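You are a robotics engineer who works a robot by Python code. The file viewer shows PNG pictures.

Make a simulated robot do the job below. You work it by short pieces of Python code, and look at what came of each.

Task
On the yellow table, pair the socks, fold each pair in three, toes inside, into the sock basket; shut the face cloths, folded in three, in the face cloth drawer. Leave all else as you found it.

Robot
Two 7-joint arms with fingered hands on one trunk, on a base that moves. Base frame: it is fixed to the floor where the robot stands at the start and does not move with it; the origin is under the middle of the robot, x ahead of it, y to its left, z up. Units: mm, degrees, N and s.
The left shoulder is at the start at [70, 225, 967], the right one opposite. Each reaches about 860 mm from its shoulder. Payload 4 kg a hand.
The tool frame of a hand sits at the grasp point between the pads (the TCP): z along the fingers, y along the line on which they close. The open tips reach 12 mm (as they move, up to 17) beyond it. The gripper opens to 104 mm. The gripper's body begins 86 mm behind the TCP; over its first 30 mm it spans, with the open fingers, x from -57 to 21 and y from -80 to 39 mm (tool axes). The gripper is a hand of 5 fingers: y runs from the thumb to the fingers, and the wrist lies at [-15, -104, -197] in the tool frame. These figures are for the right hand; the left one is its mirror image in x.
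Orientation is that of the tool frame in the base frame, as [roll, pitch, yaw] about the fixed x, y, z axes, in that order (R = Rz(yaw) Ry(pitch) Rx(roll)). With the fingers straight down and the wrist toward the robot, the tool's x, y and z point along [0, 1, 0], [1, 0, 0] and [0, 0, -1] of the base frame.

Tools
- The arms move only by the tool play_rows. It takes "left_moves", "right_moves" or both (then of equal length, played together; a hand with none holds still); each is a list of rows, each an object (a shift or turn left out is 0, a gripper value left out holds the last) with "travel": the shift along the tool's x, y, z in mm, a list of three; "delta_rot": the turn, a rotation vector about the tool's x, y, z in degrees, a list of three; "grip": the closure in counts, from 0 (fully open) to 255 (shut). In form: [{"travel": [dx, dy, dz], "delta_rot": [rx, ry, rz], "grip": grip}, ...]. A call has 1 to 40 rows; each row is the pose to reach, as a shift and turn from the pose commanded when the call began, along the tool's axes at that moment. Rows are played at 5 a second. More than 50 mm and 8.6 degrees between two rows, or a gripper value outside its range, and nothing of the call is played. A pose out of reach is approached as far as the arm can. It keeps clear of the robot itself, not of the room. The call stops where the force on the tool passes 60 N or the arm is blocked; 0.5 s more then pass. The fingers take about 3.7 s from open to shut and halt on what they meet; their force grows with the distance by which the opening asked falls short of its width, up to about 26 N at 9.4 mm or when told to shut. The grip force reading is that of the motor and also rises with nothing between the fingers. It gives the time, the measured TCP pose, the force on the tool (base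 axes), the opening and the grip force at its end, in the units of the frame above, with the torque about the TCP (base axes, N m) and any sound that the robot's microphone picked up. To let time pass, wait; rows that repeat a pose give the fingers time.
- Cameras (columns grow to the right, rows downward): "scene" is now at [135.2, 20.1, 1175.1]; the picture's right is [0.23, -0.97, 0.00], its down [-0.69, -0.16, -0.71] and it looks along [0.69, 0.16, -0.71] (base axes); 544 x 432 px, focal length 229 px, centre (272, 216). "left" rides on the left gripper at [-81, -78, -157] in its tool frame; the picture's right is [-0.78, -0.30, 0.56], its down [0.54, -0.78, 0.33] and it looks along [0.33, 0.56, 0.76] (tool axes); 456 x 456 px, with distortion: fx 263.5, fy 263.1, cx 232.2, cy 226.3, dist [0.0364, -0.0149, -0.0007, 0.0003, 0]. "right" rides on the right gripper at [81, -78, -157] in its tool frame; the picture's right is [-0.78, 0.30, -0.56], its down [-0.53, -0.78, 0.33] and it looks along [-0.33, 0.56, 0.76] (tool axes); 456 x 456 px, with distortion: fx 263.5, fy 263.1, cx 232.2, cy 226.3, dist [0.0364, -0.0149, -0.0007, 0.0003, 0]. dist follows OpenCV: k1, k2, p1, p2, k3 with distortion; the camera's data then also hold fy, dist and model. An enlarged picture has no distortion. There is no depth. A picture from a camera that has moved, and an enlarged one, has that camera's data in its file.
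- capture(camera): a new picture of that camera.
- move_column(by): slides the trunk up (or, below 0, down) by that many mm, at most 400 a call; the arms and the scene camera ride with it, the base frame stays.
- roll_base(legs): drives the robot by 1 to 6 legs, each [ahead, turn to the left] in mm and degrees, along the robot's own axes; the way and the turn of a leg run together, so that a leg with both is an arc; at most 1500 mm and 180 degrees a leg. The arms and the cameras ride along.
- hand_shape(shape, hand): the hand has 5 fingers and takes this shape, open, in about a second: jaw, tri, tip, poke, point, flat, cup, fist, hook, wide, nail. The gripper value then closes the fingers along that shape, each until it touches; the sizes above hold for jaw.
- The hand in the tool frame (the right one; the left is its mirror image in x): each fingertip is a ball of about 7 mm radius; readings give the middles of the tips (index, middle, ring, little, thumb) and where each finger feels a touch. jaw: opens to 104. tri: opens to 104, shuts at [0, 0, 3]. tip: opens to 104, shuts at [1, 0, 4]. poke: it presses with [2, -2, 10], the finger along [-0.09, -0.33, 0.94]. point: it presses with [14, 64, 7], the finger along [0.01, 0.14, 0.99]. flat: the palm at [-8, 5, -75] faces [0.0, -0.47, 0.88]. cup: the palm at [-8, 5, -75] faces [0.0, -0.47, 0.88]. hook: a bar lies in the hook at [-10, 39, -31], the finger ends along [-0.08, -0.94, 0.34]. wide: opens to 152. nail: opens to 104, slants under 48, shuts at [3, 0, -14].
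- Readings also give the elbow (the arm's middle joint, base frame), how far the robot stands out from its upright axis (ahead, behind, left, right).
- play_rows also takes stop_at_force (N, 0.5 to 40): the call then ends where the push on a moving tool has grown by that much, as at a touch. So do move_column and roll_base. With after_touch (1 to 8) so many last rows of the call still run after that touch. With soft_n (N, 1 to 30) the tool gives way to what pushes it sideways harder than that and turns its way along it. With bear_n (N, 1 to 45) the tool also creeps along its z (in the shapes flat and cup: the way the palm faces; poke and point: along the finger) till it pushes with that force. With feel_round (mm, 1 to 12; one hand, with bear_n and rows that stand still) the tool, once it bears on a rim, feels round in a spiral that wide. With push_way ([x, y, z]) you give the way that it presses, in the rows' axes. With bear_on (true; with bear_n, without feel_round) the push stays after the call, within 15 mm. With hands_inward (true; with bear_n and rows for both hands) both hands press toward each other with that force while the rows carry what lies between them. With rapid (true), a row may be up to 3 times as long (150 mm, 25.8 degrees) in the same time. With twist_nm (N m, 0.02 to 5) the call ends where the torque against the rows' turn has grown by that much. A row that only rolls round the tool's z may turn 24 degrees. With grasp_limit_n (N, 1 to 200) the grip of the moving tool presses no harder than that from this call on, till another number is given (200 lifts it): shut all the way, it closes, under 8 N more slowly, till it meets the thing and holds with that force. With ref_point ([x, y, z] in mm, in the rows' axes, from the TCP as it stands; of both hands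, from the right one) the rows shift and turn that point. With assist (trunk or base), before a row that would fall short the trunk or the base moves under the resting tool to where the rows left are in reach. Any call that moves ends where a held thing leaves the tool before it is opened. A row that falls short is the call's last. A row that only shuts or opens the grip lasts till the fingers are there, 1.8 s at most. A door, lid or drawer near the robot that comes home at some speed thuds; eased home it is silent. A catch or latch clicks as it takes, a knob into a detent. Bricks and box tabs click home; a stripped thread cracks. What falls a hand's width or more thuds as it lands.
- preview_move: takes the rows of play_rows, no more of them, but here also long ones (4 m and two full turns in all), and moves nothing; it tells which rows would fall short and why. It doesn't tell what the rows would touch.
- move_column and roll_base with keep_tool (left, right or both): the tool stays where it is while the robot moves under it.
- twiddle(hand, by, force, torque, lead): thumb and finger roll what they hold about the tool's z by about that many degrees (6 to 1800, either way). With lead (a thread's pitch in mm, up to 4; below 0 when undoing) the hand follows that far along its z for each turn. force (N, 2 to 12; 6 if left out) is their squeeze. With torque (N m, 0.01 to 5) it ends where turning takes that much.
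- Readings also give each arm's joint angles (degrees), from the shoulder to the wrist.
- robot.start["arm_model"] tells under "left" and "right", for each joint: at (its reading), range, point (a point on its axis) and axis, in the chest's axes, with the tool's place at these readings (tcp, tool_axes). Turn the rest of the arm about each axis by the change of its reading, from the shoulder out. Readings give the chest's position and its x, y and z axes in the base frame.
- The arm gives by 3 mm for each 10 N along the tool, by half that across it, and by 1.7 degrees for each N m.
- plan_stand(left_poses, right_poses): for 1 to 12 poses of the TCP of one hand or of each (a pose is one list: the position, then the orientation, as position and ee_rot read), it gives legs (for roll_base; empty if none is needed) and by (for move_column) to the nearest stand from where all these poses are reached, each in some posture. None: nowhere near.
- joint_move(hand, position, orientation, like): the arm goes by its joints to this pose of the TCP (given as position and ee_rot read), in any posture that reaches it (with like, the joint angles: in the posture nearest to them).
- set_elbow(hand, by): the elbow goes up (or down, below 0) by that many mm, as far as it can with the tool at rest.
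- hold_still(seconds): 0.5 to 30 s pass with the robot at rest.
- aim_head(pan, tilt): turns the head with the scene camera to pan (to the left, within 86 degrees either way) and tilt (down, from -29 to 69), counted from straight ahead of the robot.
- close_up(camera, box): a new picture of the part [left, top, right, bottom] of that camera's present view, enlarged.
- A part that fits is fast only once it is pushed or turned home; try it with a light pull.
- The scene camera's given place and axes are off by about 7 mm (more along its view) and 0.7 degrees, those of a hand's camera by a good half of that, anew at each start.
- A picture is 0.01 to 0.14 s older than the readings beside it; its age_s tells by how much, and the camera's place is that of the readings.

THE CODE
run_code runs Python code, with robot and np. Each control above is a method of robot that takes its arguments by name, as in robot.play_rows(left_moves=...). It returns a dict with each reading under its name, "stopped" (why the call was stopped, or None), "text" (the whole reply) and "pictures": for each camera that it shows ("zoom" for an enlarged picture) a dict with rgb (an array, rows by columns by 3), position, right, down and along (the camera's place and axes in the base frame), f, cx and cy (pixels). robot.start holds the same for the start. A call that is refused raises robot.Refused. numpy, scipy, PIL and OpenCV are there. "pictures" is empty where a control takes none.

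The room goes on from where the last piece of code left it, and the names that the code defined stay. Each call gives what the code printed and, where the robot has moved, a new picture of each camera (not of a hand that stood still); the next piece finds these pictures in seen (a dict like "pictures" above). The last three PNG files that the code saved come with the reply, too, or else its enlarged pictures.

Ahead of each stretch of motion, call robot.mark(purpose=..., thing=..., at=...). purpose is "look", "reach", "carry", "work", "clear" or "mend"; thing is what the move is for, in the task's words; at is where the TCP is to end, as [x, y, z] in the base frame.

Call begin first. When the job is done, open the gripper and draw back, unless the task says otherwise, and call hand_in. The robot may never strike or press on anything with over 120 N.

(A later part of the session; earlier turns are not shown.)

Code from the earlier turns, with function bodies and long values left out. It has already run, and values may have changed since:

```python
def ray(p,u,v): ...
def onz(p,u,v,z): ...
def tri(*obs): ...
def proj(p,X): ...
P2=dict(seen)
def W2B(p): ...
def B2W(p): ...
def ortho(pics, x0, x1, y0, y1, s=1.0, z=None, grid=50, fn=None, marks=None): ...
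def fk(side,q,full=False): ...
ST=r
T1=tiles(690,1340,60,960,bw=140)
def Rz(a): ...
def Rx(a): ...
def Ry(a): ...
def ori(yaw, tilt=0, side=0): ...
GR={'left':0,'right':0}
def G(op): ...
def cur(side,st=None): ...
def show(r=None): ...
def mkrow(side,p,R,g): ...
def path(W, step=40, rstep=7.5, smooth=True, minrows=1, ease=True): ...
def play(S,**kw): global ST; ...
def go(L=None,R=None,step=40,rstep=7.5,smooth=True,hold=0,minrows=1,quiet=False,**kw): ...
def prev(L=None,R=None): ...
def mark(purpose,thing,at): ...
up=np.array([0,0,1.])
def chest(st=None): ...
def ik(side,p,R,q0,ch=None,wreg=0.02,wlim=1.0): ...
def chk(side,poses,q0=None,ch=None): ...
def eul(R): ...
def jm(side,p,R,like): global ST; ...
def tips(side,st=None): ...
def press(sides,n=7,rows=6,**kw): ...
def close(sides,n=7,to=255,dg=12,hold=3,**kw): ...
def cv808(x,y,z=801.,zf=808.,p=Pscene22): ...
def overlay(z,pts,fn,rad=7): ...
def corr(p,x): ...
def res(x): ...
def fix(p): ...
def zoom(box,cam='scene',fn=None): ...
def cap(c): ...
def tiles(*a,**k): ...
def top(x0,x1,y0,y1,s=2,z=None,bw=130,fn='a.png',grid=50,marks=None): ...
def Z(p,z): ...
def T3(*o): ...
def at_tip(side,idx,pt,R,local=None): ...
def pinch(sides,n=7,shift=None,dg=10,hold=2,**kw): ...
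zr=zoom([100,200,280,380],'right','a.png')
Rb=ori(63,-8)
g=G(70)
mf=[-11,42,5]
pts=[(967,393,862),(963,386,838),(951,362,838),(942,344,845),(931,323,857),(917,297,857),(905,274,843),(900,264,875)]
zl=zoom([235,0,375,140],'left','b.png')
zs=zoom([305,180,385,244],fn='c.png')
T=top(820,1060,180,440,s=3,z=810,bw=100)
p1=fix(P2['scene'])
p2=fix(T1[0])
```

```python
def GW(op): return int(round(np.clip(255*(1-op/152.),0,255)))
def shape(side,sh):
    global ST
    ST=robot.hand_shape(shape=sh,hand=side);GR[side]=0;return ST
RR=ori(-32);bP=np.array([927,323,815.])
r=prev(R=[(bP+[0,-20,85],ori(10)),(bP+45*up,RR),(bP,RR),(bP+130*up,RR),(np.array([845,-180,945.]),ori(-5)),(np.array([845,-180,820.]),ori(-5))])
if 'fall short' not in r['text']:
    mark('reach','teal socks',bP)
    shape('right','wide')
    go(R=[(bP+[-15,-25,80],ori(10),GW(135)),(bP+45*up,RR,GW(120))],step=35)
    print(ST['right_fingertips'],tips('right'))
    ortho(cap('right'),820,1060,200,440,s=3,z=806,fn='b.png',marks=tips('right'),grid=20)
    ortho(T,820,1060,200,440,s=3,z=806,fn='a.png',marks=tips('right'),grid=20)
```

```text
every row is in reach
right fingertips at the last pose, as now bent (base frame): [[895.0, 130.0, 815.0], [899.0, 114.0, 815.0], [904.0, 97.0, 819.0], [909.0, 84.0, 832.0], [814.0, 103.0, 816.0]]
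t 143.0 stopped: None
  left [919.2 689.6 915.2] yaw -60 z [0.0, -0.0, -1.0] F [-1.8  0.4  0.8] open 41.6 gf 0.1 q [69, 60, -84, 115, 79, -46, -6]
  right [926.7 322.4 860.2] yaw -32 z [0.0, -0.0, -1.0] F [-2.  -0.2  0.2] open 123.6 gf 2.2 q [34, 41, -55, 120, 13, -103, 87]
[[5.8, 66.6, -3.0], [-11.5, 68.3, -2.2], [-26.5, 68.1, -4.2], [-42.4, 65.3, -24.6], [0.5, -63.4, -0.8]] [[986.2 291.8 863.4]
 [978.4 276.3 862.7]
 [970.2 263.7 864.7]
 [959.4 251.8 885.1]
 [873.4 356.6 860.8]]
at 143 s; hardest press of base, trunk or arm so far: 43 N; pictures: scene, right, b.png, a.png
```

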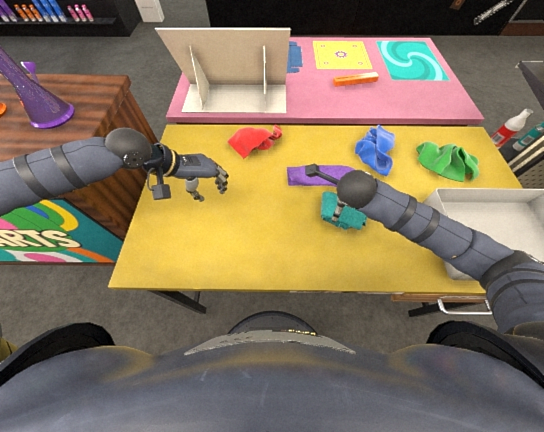

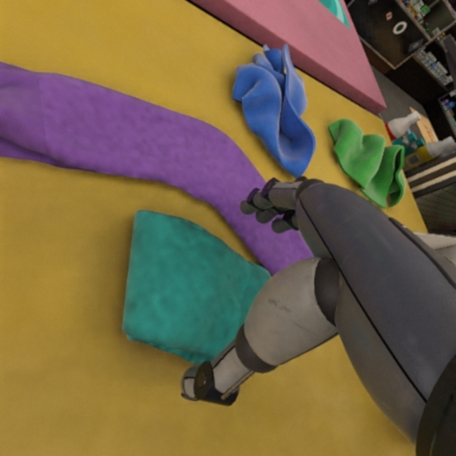

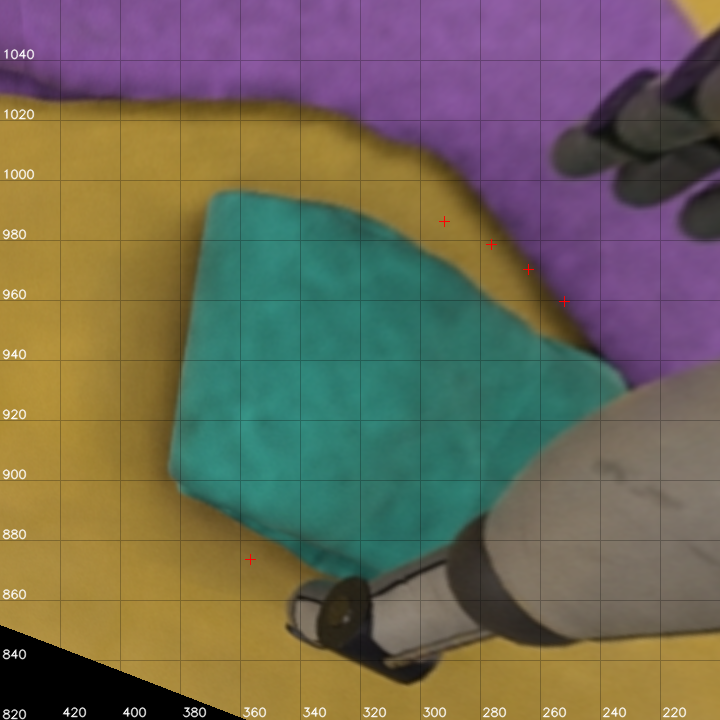

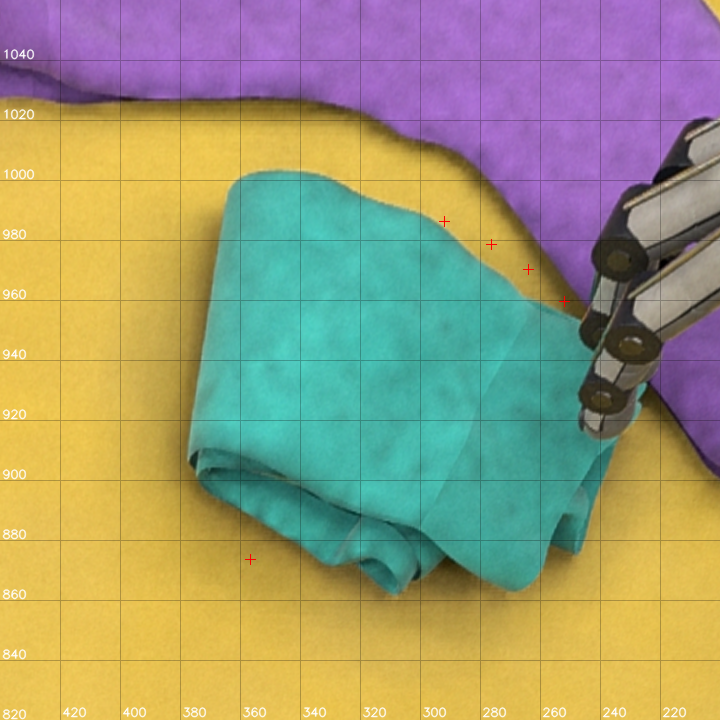

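```python
bP=np.array([923,323,810.])
go(R=[(bP,RR,GW(120))],step=14,quiet=True)
r=press(['right'],rows=4,n=3)
r=close(['right'],n=3,to=GW(48),dg=8,hold=2)
print(ST['right_fingertips'])
zoom([100,170,320,390],'right','a.png');zoom([235,0,375,140],'left','b.png')
```

```text
t 145.4 stopped: None
  left [919.  689.7 915.3] yaw -60 z [0.0, -0.0, -1.0] F [-1.7  0.2  0.9] open 41.6 gf 0.0 q [69, 60, -84, 115, 79, -46, -6]
  right [922.4 323.9 807. ] yaw -32 z [0.0, 0.0, -1.0] F [ 1.5 -0.2  3.1] open 120.5 gf 0.0 q [29, 40, -58, 115, 8, -95, 89]
  > right_touch: [-, [-10.4, 70.1, 7.3], -, -, -]
t 151.7 stopped: None
  left [919.2 689.5 915.2] yaw -60 z [0.0, -0.0, -1.0] F [-1.6  0.3  1.5] open 41.6 gf 0.0 q [69, 60, -84, 115, 79, -46, -6]
  right [923.  323.3 812.8] yaw -32 z [0.0, 0.0, -1.0] F [0.3 0.2 3. ] open 38.0 gf 1.1 q [29, 40, -57, 116, 9, -96, 88]
[[6.1, 26.2, 3.8], [-11.0, 26.9, 3.6], [-26.7, 22.3, 0.3], [-42.7, 23.1, -12.3], [0.1, -23.9, 2.0]]
at 152 s; hardest press of base, trunk or arm so far: 43 N; pictures: scene, right, a.png, b.png
```

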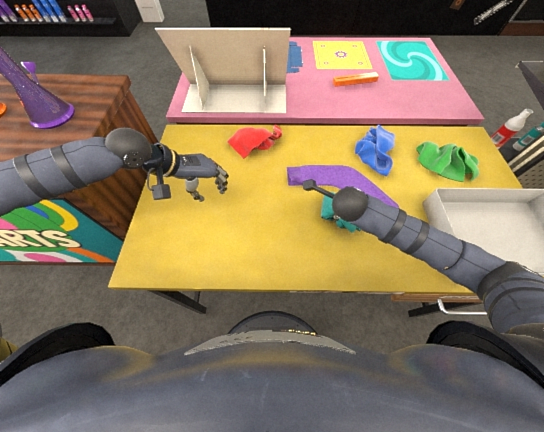

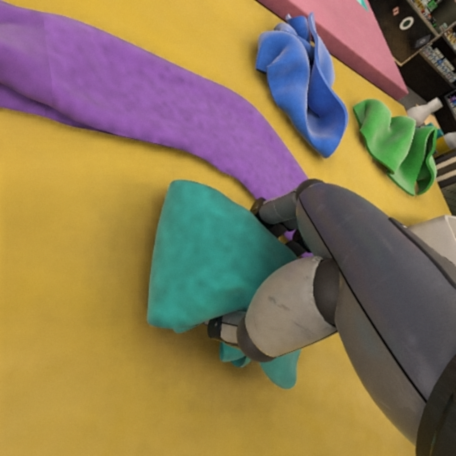

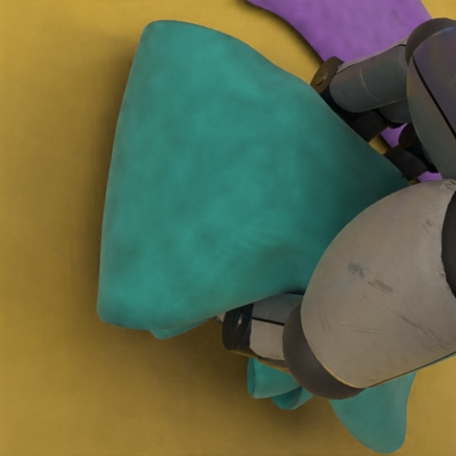

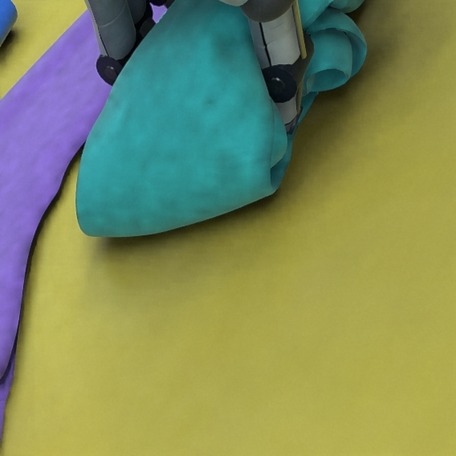

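```python
r=close(['right'],n=3,to=GW(38),dg=8,hold=1)
mark('carry','teal socks',[845,-180,820])
p,R=cur('right')
go(R=[(p+30*up,R),(p+[-6,-15,75],R)],step=14,hold=1)
zoom([100,170,320,390],'right','a.png');zoom([215,0,395,180],'left','b.png');zoom([295,160,395,240],fn='c.png')
```

```text
t 153.7 stopped: None
  left [919.2 689.5 915.3] yaw -60 z [0.0, -0.0, -1.0] F [-1.5  0.4  1.3] open 41.6 gf 0.1 q [69, 60, -84, 115, 79, -46, -6]
  right [923.4 323.2 812.4] yaw -32 z [0.0, 0.0, -1.0] F [1.5 0.1 4.9] open 30.4 gf 0.6 q [29, 40, -57, 116, 9, -96, 88]
t 155.5 stopped: None
  left [919.1 689.4 915.3] yaw -60 z [0.0, -0.0, -1.0] F [-1.5  0.4  1.5] open 41.6 gf 0.1 q [69, 60, -84, 115, 79, -46, -7]
  right [917.6 308.4 887. ] yaw -32 z [0.0, 0.01, -1.0] F [-0.4 -1.7  0.7] open 29.1 gf 0.3 q [33, 43, -51, 125, 16, -105, 85]
at 156 s; hardest press of base, trunk or arm so far: 43 N; pictures: scene, right, a.png, b.png, c.png
```

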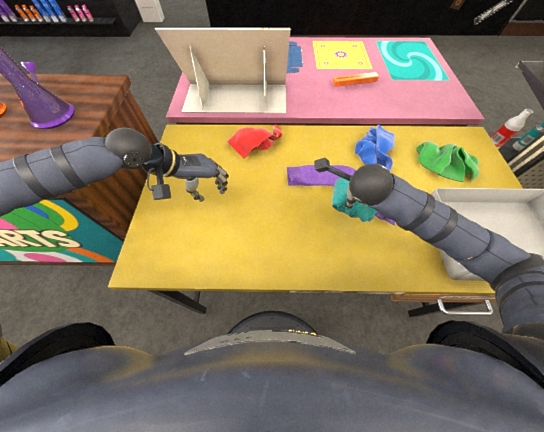

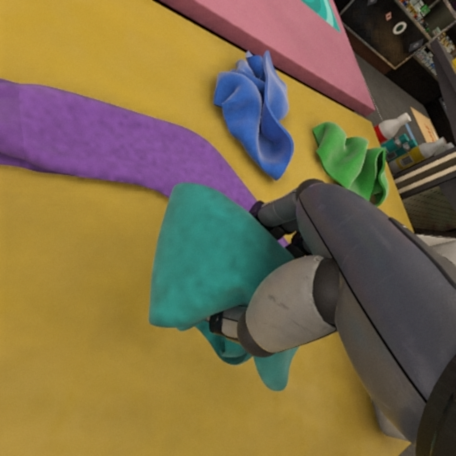

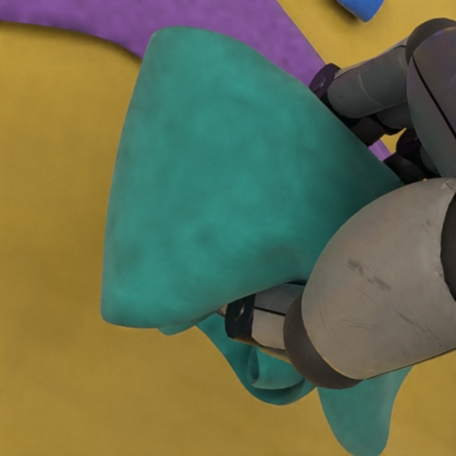

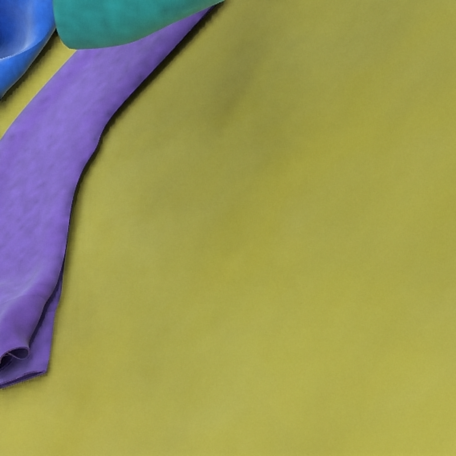

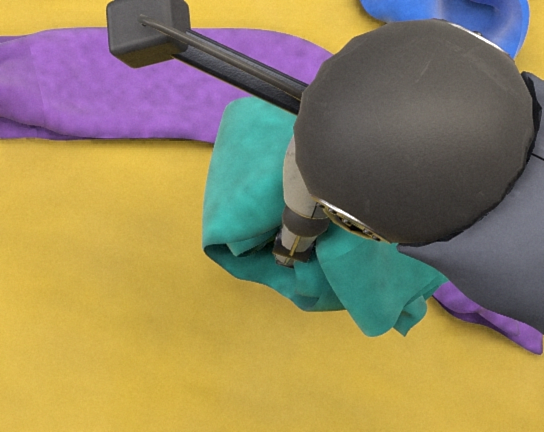

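```python
g=GW(28)
go(R=[(np.array([905,230,935.]),ori(-28),g),(np.array([870,20,950.]),ori(-14),g),(np.array([848,-150,935.]),ori(-4),g),(np.array([845,-170,905.]),ori(-2),g)],step=28,hold=1)
T=top(680,1020,-320,100,s=2,z=875,bw=160)
ortho(cap('right'),680,1020,-320,100,s=2,z=805,fn='b.png',marks=tips('right'))
```

```text
t 160.0 stopped: None
  left [919.2 689.2 915.3] yaw -60 z [0.0, -0.0, -1.0] F [ 0.1 -1.2  1.6] open 41.6 gf 0.0 q [69, 60, -84, 115, 79, -46, -6]
  right [ 847.4 -170.5  906. ] yaw -2 z [-0.01, -0.0, -1.0] F [-0.5 -0.1  0.4] open 15.4 gf 0.6 q [40, 98, -72, 71, 138, -33, -50]
at 160 s; hardest press of base, trunk or arm so far: 43 N; pictures: scene, right, a.png, b.png
```

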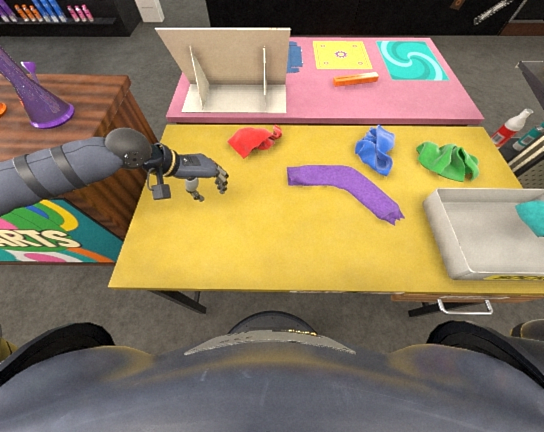

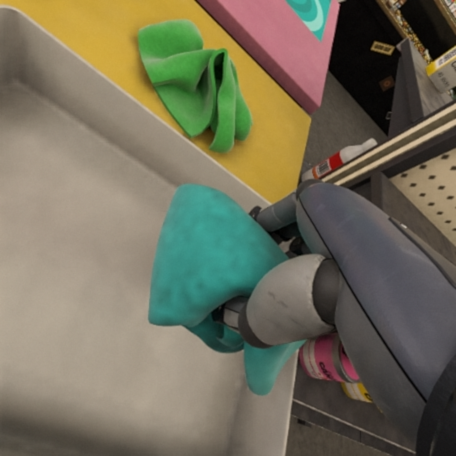

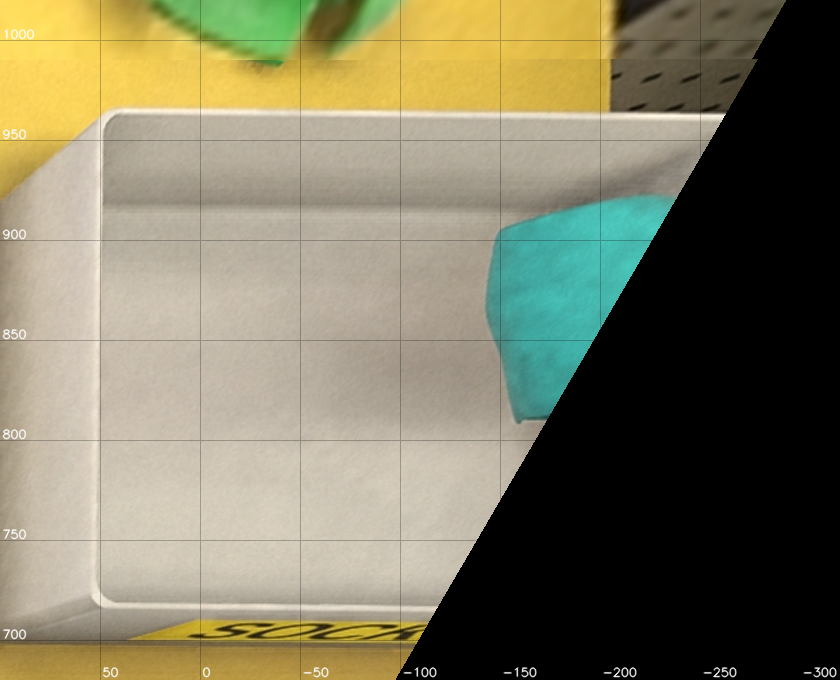

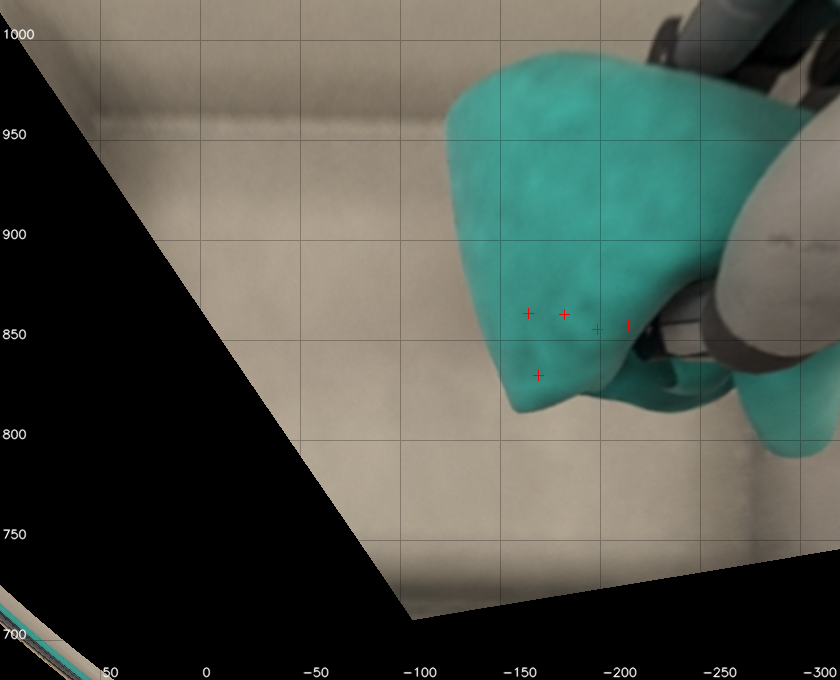

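```python
print(B2W(ST['right_elbow']))
R=ori(-2);e=np.array([843,-174,822.])
go(R=[(e,R,g)],step=16,quiet=True,stop_at_force=8)
p,_=cur('right')
mark('clear','teal socks',p+110*up)
go(R=[(p,R,GW(70)),(p-3*up,R,GW(128))],step=16,smooth=False,hold=1,quiet=True)
go(R=[(p+50*up,R,GW(128)),(p+[5,40,115],ori(5),GW(120))],step=25)
zoom([130,200,340,410],'right','a.png')
```

```text
[ 511.6  -27.2 1241. ]
t 177.7 stopped: None
  left [919.2 689.3 915.3] yaw -60 z [0.0, -0.0, -1.0] F [ 0.2 -0.7  1.8] open 41.6 gf 0.0 q [69, 60, -84, 115, 79, -46, -6]
  right [ 848.  -133.7  936.6] yaw 5 z [-0.01, -0.0, -1.0] F [ 1.1 -0.5  0.2] open 114.9 gf 0.0 q [40, 102, -69, 80, 135, -35, -49]
at 178 s; hardest press of base, trunk or arm so far: 43 N; pictures: scene, right, a.png
```

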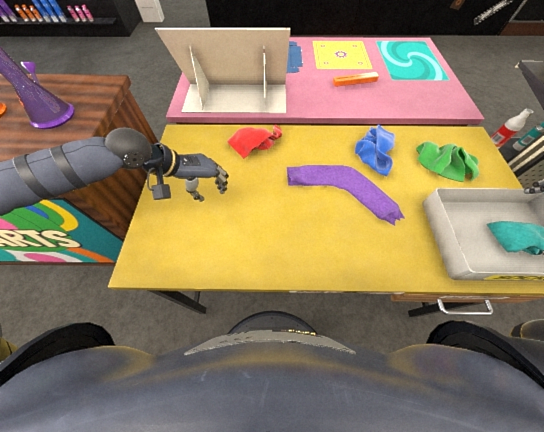

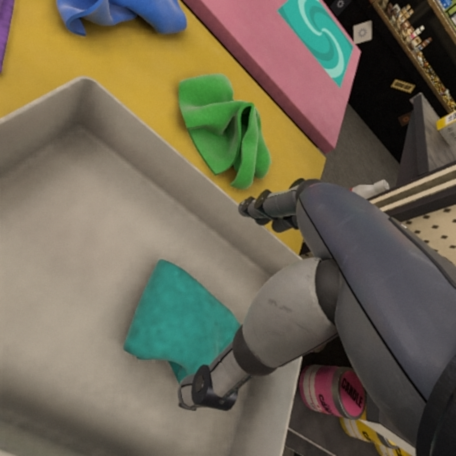

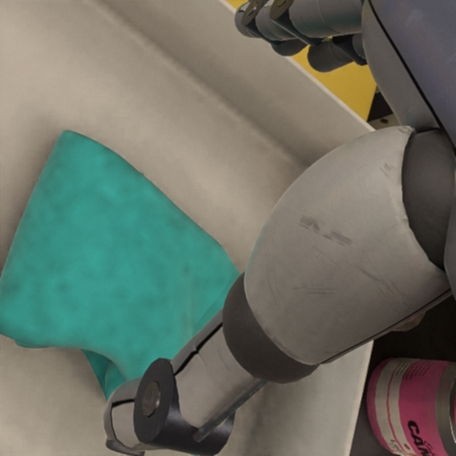

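```python
RR=ori(35,1.5);tP=np.array([930,171,818.]);g=G(38)
mark('reach','purple socks',tP)
shape('right','jaw')
go(R=[(np.array([890,40,935.]),ori(20),G(65)),(tP+[-5,-15,60],RR,g),(tP+28*up,RR,g)],step=38)
ortho(cap('right'),850,1050,80,280,s=3,grid=20,fn='b.png',marks=tips('right'),z=804)
T=top(850,1150,90,500,s=2,z=804)
zoom([470,205,544,264],fn='c.png')
```

```text
t 182.0 stopped: None
  left [919.2 689.4 915.3] yaw -60 z [0.0, -0.0, -1.0] F [-0.2 -1.   2.5] open 41.6 gf 0.0 q [69, 60, -84, 115, 79, -46, -6]
  right [930.4 170.8 846.1] yaw 35 z [0.02, 0.01, -1.0] F [-1.   0.1  2.3] open 36.8 gf 0.1 q [30, 77, -54, 104, 83, -34, -15]
at 182 s; hardest press of base, trunk or arm so far: 43 N; pictures: scene, right, b.png, a.png, c.png
```

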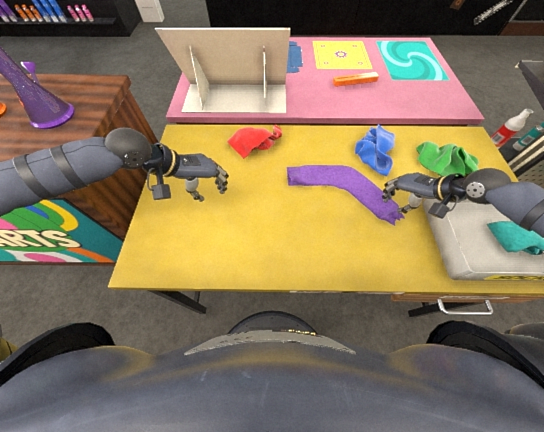

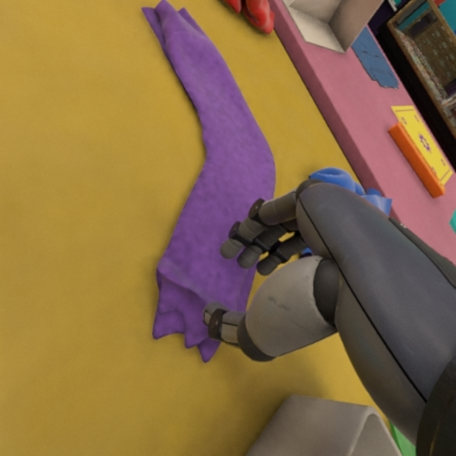

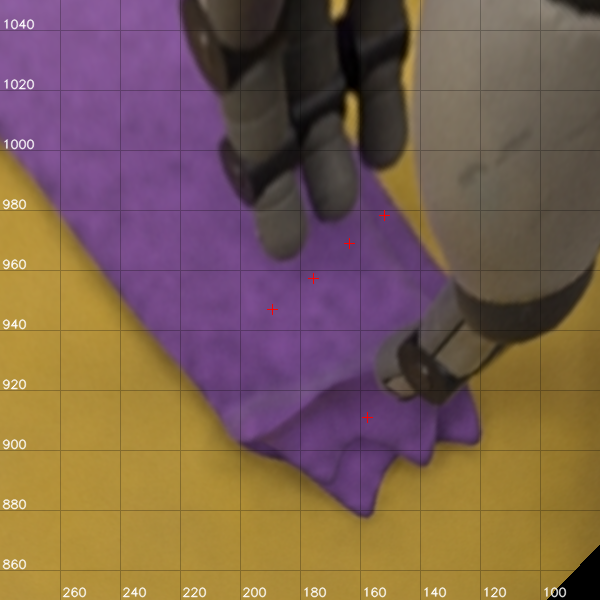

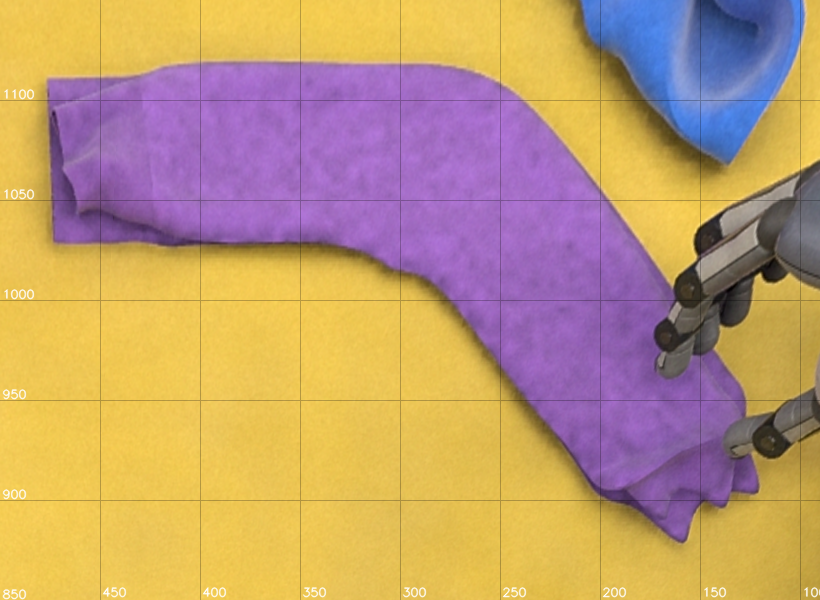

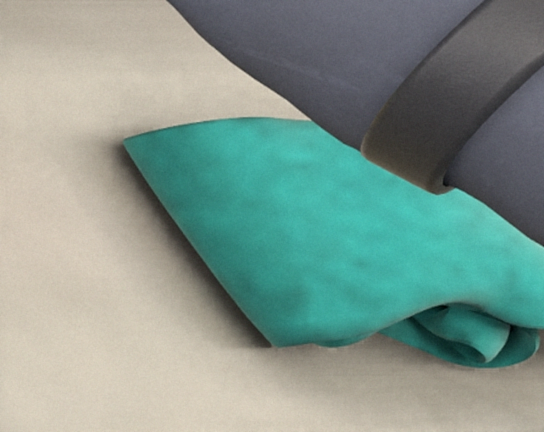

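```python
tP=np.array([932,173,819.])
go(R=[(tP,RR,g)],step=12,quiet=True)
r=press(['right'],rows=6,n=9)
r=pinch(['right'],n=9,shift={'right':11},grasp_limit_n=14)
print(ST['right_fingertips'])
zoom([130,190,310,370],'right','a.png');zoom([365,180,425,228],fn='b.png')
```

```text
t 184.9 stopped: None
  left [918.5 690.  915.3] yaw -60 z [0.0, -0.0, -1.0] F [-0.1 -1.   2.5] open 41.6 gf 0.1 q [69, 60, -84, 115, 79, -46, -6]
  right [932.7 173.6 814.8] yaw 35 z [0.02, 0.01, -1.0] F [-0.3 -0.2 10.2] open 36.0 gf 0.2 q [28, 74, -55, 101, 81, -31, -16]
t 188.0 stopped: None
  left [918.5 690.1 915.5] yaw -60 z [0.0, -0.0, -1.0] F [ 0.  -0.8  1.3] open 41.6 gf 0.2 q [69, 60, -84, 115, 79, -46, -7]
  right [942.2 179.8 813.7] yaw 35 z [0.03, 0.02, -1.0] F [-1.2 -2.3  8.8] open 11.3 gf 13.9 q [29, 72, -54, 99, 80, -32, -16]
[[5.7, 11.7, 2.5], [-9.6, 11.2, 2.9], [-27.0, 8.7, 0.7], [-42.8, 10.4, -12.0], [1.8, -4.5, 0.5]]
at 188 s; hardest press of base, trunk or arm so far: 43 N; pictures: scene, right, a.png, b.png
```

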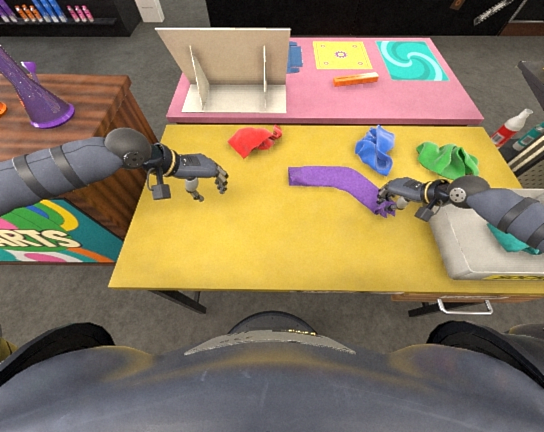

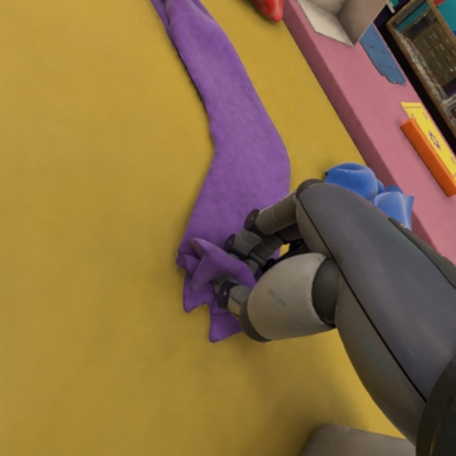

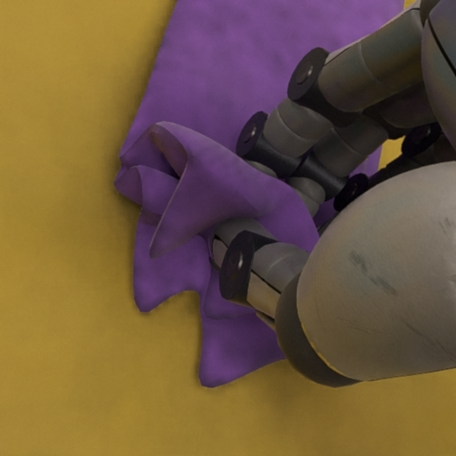

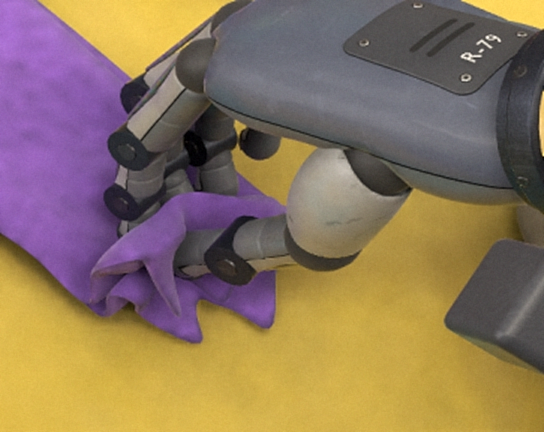

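```python
F1=np.array([1005,220,0.]);F2=np.array([1072,333,0.]);u=(F2-F1)/np.linalg.norm(F2-F1);bT=np.array([-0.815,-0.58,0])
e=Z(F1+68*u,846);mark('work','purple socks',e)
WR=[(Z(F1+62*bT,848),ori(37)),(Z(F1+22*bT,876),ori(44,-6)),(Z(F1+30*u,873),ori(53,-14)),(e,ori(58,-20))]
r=prev(R=WR)
if 'fall short' not in r['text']:
    go(R=WR,step=16,hold=2)
    T=top(870,1150,90,500,s=2,z=808)
    zoom([130,190,310,370],'right','b.png')
```

```text
every row is in reach
right fingertips at the last pose, as now bent (base frame): [[882.0, 622.0, 834.0], [898.0, 618.0, 834.0], [914.0, 613.0, 838.0], [931.0, 616.0, 848.0], [883.0, 608.0, 842.0]]
t 191.2 stopped: None
  left [919.  689.7 915.4] yaw -60 z [0.0, -0.0, -1.0] F [-0.6  0.   1.2] open 41.6 gf 0.0 q [69, 60, -84, 115, 79, -46, -7]
  right [1038.3  278.2  841. ] yaw 58 z [-0.19, -0.29, -0.94] F [ 1.4 -2.1 -0.4] open 5.1 gf 14.4 q [58, 38, -62, 73, 73, -74, -31]
at 191 s; hardest press of base, trunk or arm so far: 43 N; pictures: scene, right, a.png, b.png
```

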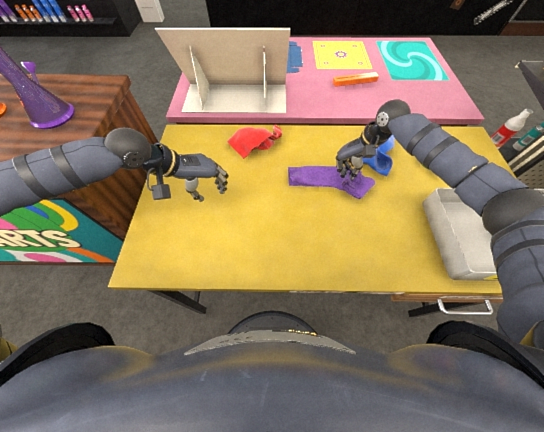

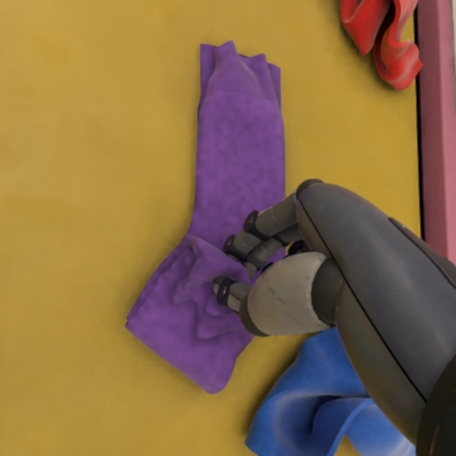

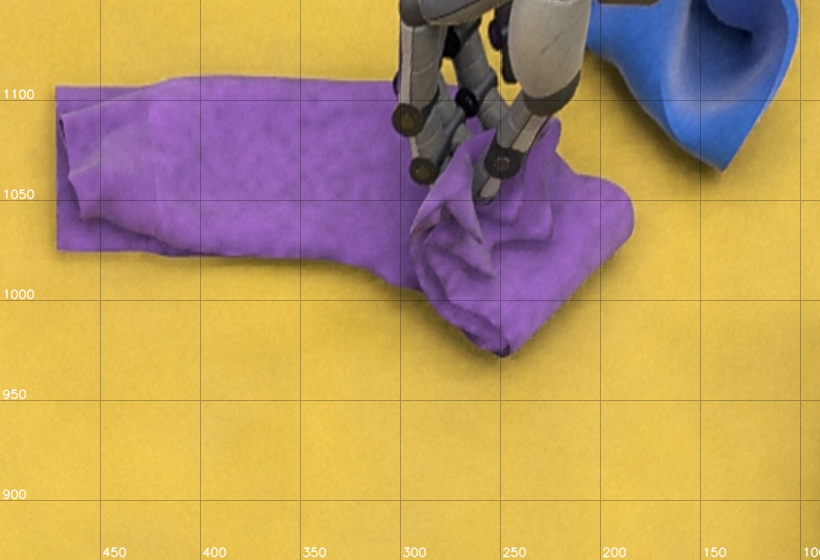

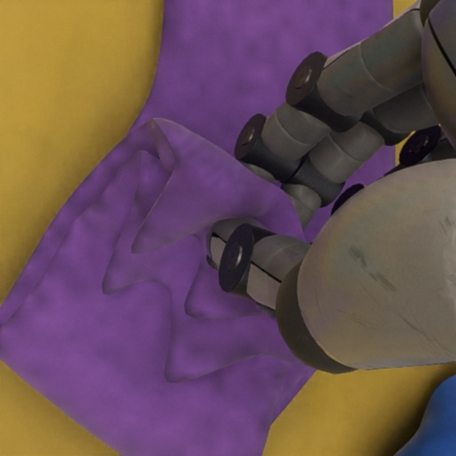

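```python
p,R=cur('right')
mark('clear','purple socks',p+40*up)
go(R=[(p+12*u+5*up,R,G(26)),(p+16*u+26*up,ori(56,-10),G(42)),(p+0*u+42*up,ori(52,8),G(46))],step=12)
zr=zoom([120,220,280,380],'right','a.png');zs=zoom([330,155,390,203],fn='c.png');zl=zoom([200,0,300,100],'left','b.png')
```

```text
t 193.8 stopped: None
  left [919.  689.8 915.2] yaw -60 z [0.0, -0.0, -1.0] F [-1.9 -1.4  1.2] open 41.6 gf 0.0 q [69, 60, -84, 115, 79, -46, -7]
  right [1038.9  278.2  883.1] yaw 52 z [0.09, 0.11, -0.99] F [-1.1  0.4  0.8] open 46.1 gf 0.0 q [44, 52, -49, 87, 88, -51, -36]
at 194 s; hardest press of base, trunk or arm so far: 43 N; pictures: scene, right, a.png, c.png, b.png
```

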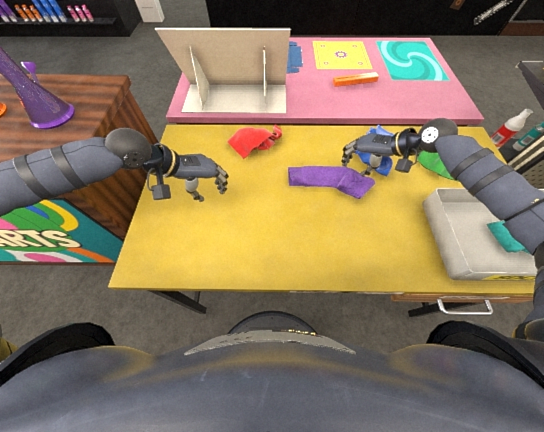

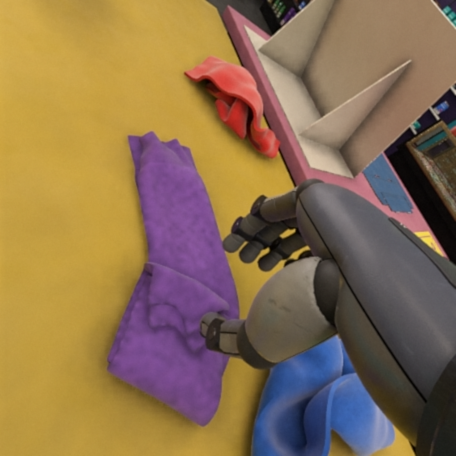

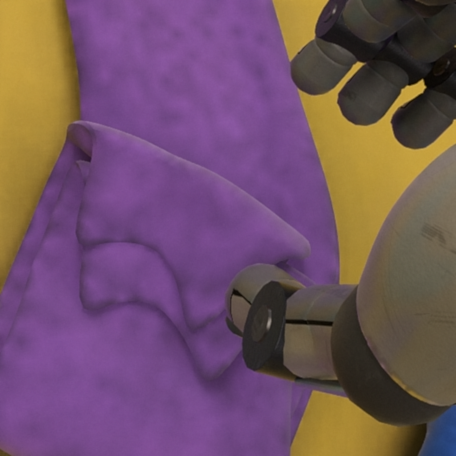

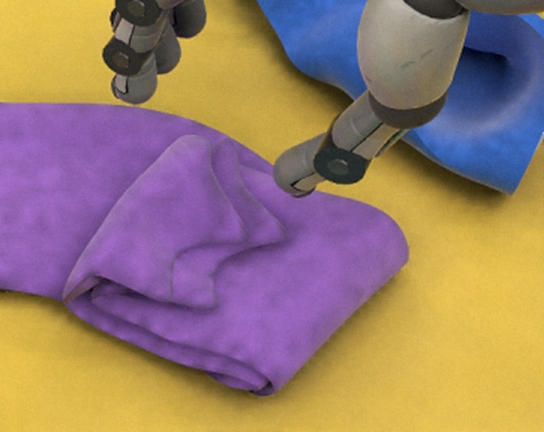

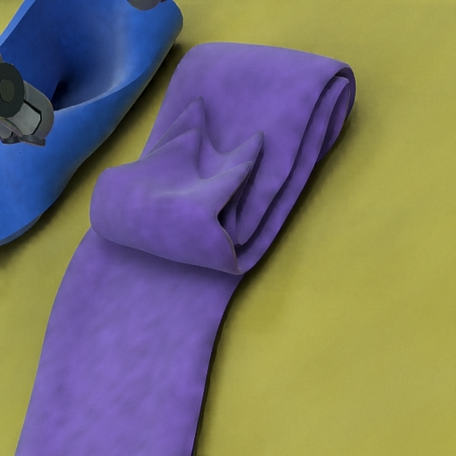

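```python
print('lower tips');T3((zr,86,305),(zs,216,306),(zl,262,133));T3((zr,208,378),(zs,285,237),(zl,199,97))
print('upper tips');T3((zr,80,245),(zs,173,302),(zl,252,160));T3((zr,192,328),(zs,248,240),(zl,195,125))
print('notch');T3((zr,160,312),(zs,220,265),(zl,218,150))
print('hinge');T3((zr,72,126),(zs,65,296),(zl,240,273));T3((zr,309,250),(zs,192,136),(zl,92,215))
print('F1');T3((zs,272,388),(zl,350,68))
```

```text
lower tips
[1002.3  264.   821.3] [2.1, 0.7, 1.9]
[1028.2  236.5  828.7] [2.3, 1.2, 2.6]
upper tips
[1003.3  279.5  823. ] [2.0, 0.9, 2.2]
[1028.2  249.8  827.5] [2.5, 1.1, 3.1]
notch
[1023.1  257.2  819.3] [2.0, 1.9, 2.2]
hinge
[1012.5  315.6  811.8] [1.2, 1.3, 0.7]
[1079.   260.7  823.8] [2.4, 0.5, 2.3]
F1
[970.7 249.6 818.1] [1.2, 1.2]
at 194 s; hardest press of base, trunk or arm so far: 43 N; pictures: none, as the robot has not moved
```

```python
Rb=ori(51,12);g=G(46);th=[0,-30,3]
pts=[(1012,245,845),(1013,246,821),(1026,261,820),(1036,273,826),(1047,287,838),(1062,305,840),(1079,326,829),(1084,333,862)]
mark('work','purple socks',at_tip('right',4,pts[-2],Rb,th))
go(R=[(at_tip('right',4,q,Rb,th),Rb,g) for q in pts],step=12,smooth=False)
T=top(930,1180,150,520,s=2.2,z=810)
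zl=zoom([190,0,300,110],'left','b.png')
```

```text
t 197.7 stopped: None
  left [919.2 689.8 915.3] yaw -60 z [0.0, -0.0, -1.0] F [-0.4 -0.4  0.9] open 41.6 gf 0.0 q [69, 60, -84, 115, 79, -46, -7]
  right [1102.1  355.8  870.4] yaw 51 z [0.12, 0.16, -0.98] F [-0.3  0.   1. ] open 46.3 gf 0.0 q [50, 38, -52, 74, 84, -48, -35]
at 198 s; hardest press of base, trunk or arm so far: 43 N; pictures: scene, right, a.png, b.png
```

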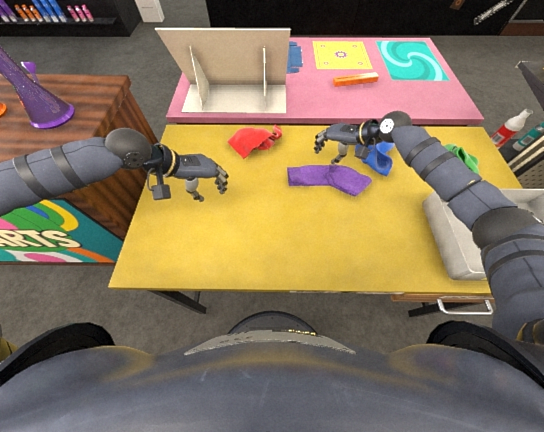

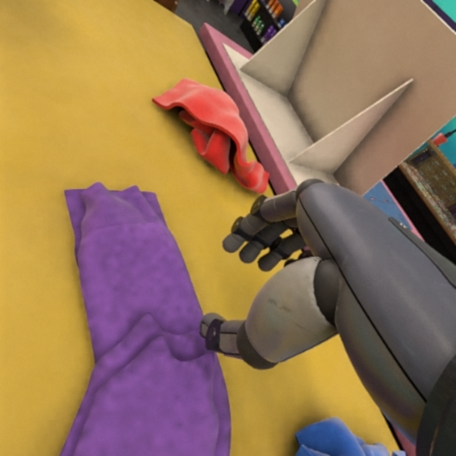

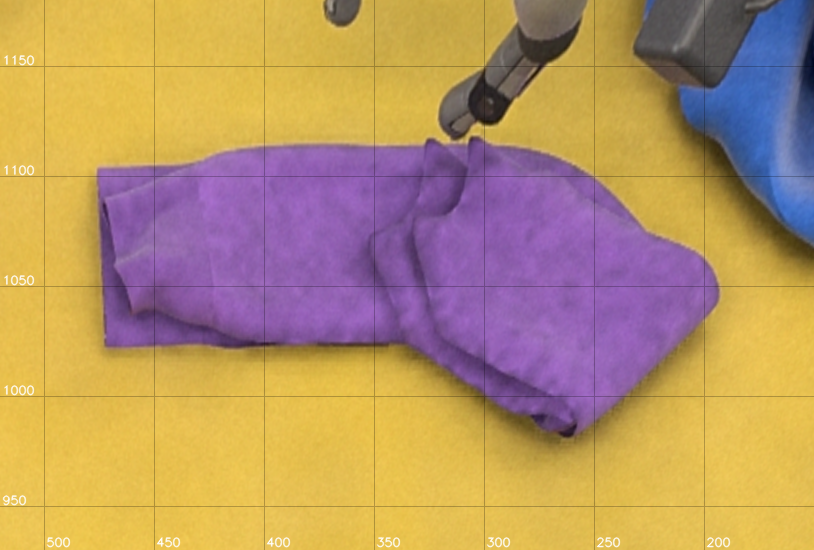

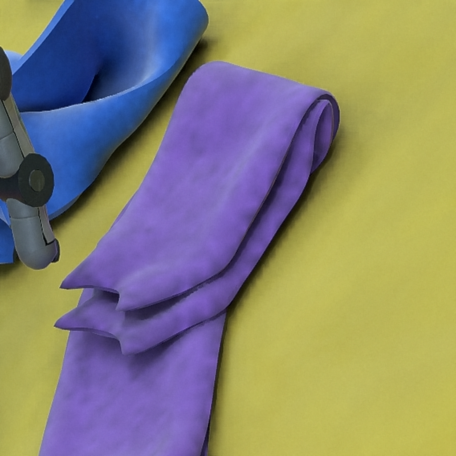

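```python
RR=ori(91,1.5);cP=np.array([1063,431,818.]);g=G(40)
F2=np.array([1068,343,0.]);F1=np.array([1015,227,0.]);w=(F1-F2)/np.linalg.norm(F1-F2)
WR=[(np.array([1075,410,868.]),ori(76,5),g),(cP+28*up,RR,g)]
r=prev(R=WR+[(cP,RR),(Z(F2,890),ori(80,15)),(Z(F2+60*w,850),ori(66,28))])
if 'fall short' not in r['text']:
    mark('reach','purple socks',cP)
    go(R=WR,step=30)
    ortho(cap('right'),980,1150,340,510,s=3,grid=20,fn='b.png',marks=tips('right'),z=805)
```

```text
every row is in reach
right fingertips at the last pose, as now bent (base frame): [[883.0, 650.0, 861.0], [899.0, 649.0, 861.0], [915.0, 646.0, 865.0], [931.0, 641.0, 876.0], [885.0, 595.0, 834.0]]
t 199.6 stopped: None
  left [919.1 689.9 915.3] yaw -60 z [0.0, -0.0, -1.0] F [-0.4  0.9  1. ] open 41.6 gf 0.1 q [69, 60, -84, 115, 79, -46, -7]
  right [1062.8  430.5  846.9] yaw 91 z [0.0, 0.03, -1.0] F [-0.5 -0.7  1.6] open 41.1 gf 0.2 q [58, 22, -58, 56, 91, -73, -71]
at 200 s; hardest press of base, trunk or arm so far: 43 N; pictures: scene, right, b.png
```

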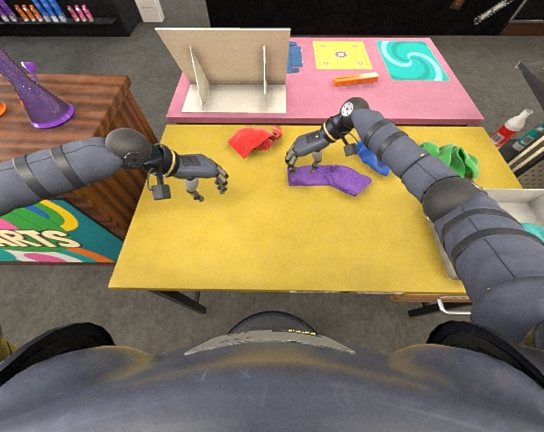

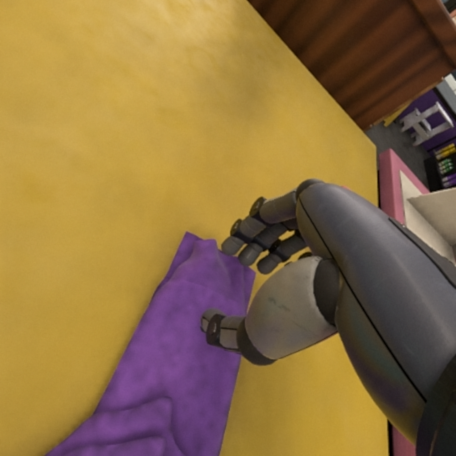

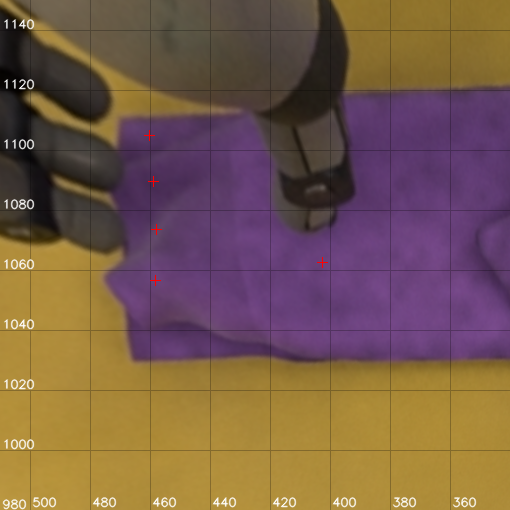

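```python
cP=np.array([1066,431,818.])
go(R=[(cP,RR,g)],step=12,quiet=True)
r=press(['right'],rows=6,n=9)
r=pinch(['right'],n=9,shift={'right':-12},grasp_limit_n=14)
zoom([130,190,310,370],'right','a.png')
if ST['right_opening']>9.5:
    e=Z(F2+62*w,855);mark('work','purple socks',e)
    go(R=[(np.array([1067,408,848.]),ori(89,4)),(np.array([1067,369,882.]),ori(82,12)),(Z(F2+26*w,882),ori(72,22)),(e,ori(65,30))],step=15,hold=2)
    T=top(930,1180,150,520,s=2.2,z=815,fn='b.png')
    zoom([190,0,300,110],'left','c.png')
```

```text
t 202.7 stopped: None
  left [918.3 689.9 915.5] yaw -60 z [0.0, -0.0, -1.0] F [-0.5  0.6  0.9] open 41.6 gf 0.1 q [68, 60, -84, 115, 79, -46, -7]
  right [1066.4  432.   815.9] yaw 91 z [-0.0, 0.03, -1.0] F [ 0.8 -0.7  7.8] open 38.6 gf 0.1 q [57, 18, -57, 49, 91, -71, -76]
t 205.9 stopped: None
  left [918.  690.2 915.8] yaw -60 z [0.01, -0.0, -1.0] F [-0.7  0.8  1. ] open 41.6 gf 0.2 q [69, 60, -84, 115, 79, -46, -7]
  right [1066.7  421.8  814.4] yaw 91 z [-0.0, 0.03, -1.0] F [ 0.6  3.  10.2] open 10.9 gf 14.1 q [57, 19, -57, 48, 92, -72, -78]
t 209.1 stopped: None
  left [919.1 689.9 915.3] yaw -60 z [0.0, -0.0, -1.0] F [-0.9  1.6  1.7] open 41.6 gf 0.1 q [69, 60, -84, 115, 79, -46, -7]
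  right [1041.6  284.7  849.9] yaw 65 z [0.21, 0.45, -0.87] F [-1.7  1.   0.4] open 7.1 gf 14.6 q [32, 42, -31, 68, 115, -60, -82]
at 209 s; hardest press of base, trunk or arm so far: 43 N; pictures: scene, right, a.png, b.png, c.png
```

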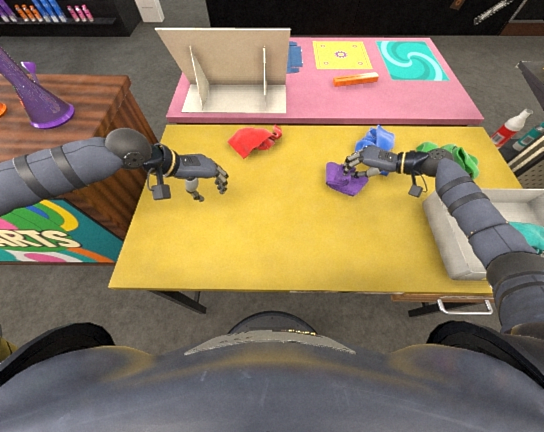

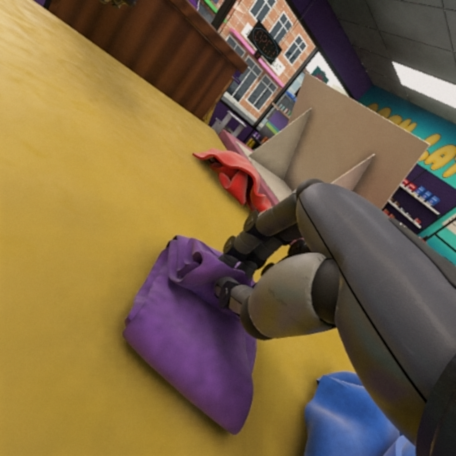

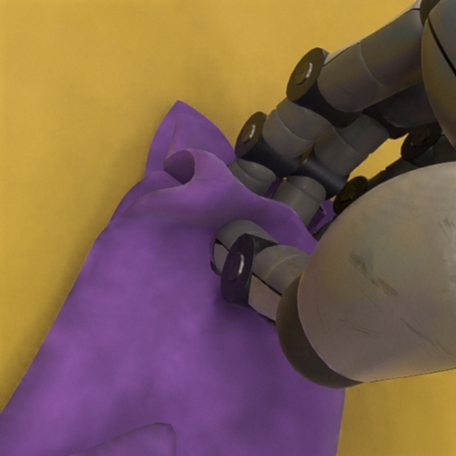

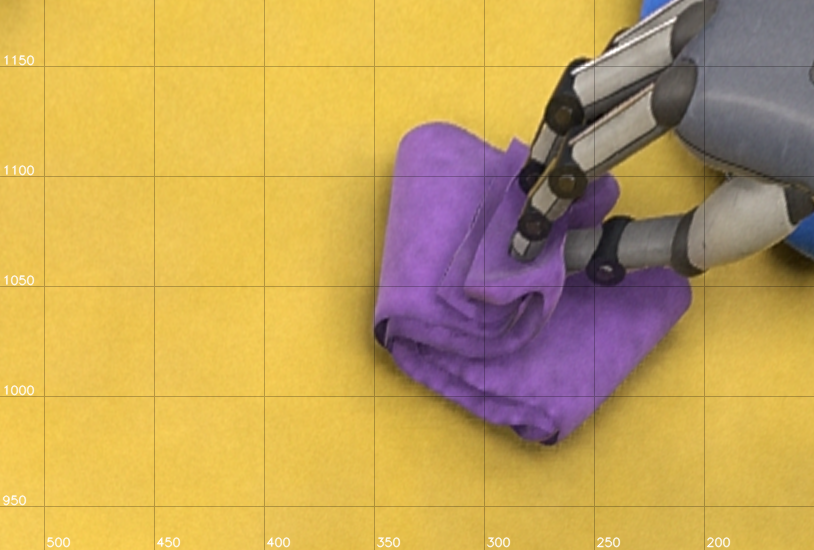

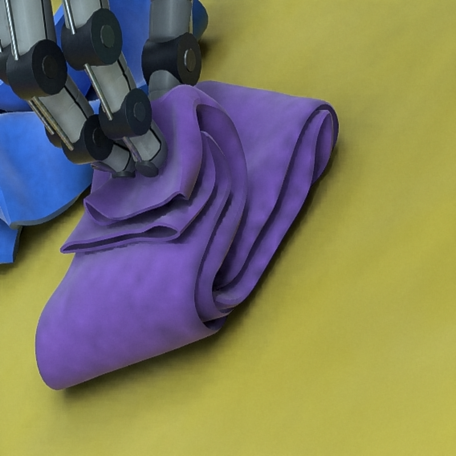

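```python
p,R=cur('right')
mark('clear','purple socks',p+40*up)
go(R=[(p+10*w+2*up,R,G(26)),(p+8*w+25*up,ori(66,20),G(45)),(p-15*w+45*up,ori(66,0),G(62))],step=12)
zr=zoom([100,200,280,380],'right','a.png');zl=zoom([190,0,300,110],'left','b.png');zs=zoom([318,152,378,200],fn='c.png')
```

```text
t 212.2 stopped: None
  left [919.2 689.9 915.2] yaw -60 z [0.0, -0.0, -1.0] F [1.3 0.8 0.9] open 41.6 gf 0.1 q [68, 60, -84, 115, 79, -46, -7]
  right [1048.7  298.7  895.4] yaw 66 z [0.0, 0.0, -1.0] F [-0.6 -1.1 -0.4] open 60.4 gf 0.0 q [52, 44, -50, 78, 88, -67, -46]
at 212 s; hardest press of base, trunk or arm so far: 43 N; pictures: scene, right, a.png, b.png, c.png
```

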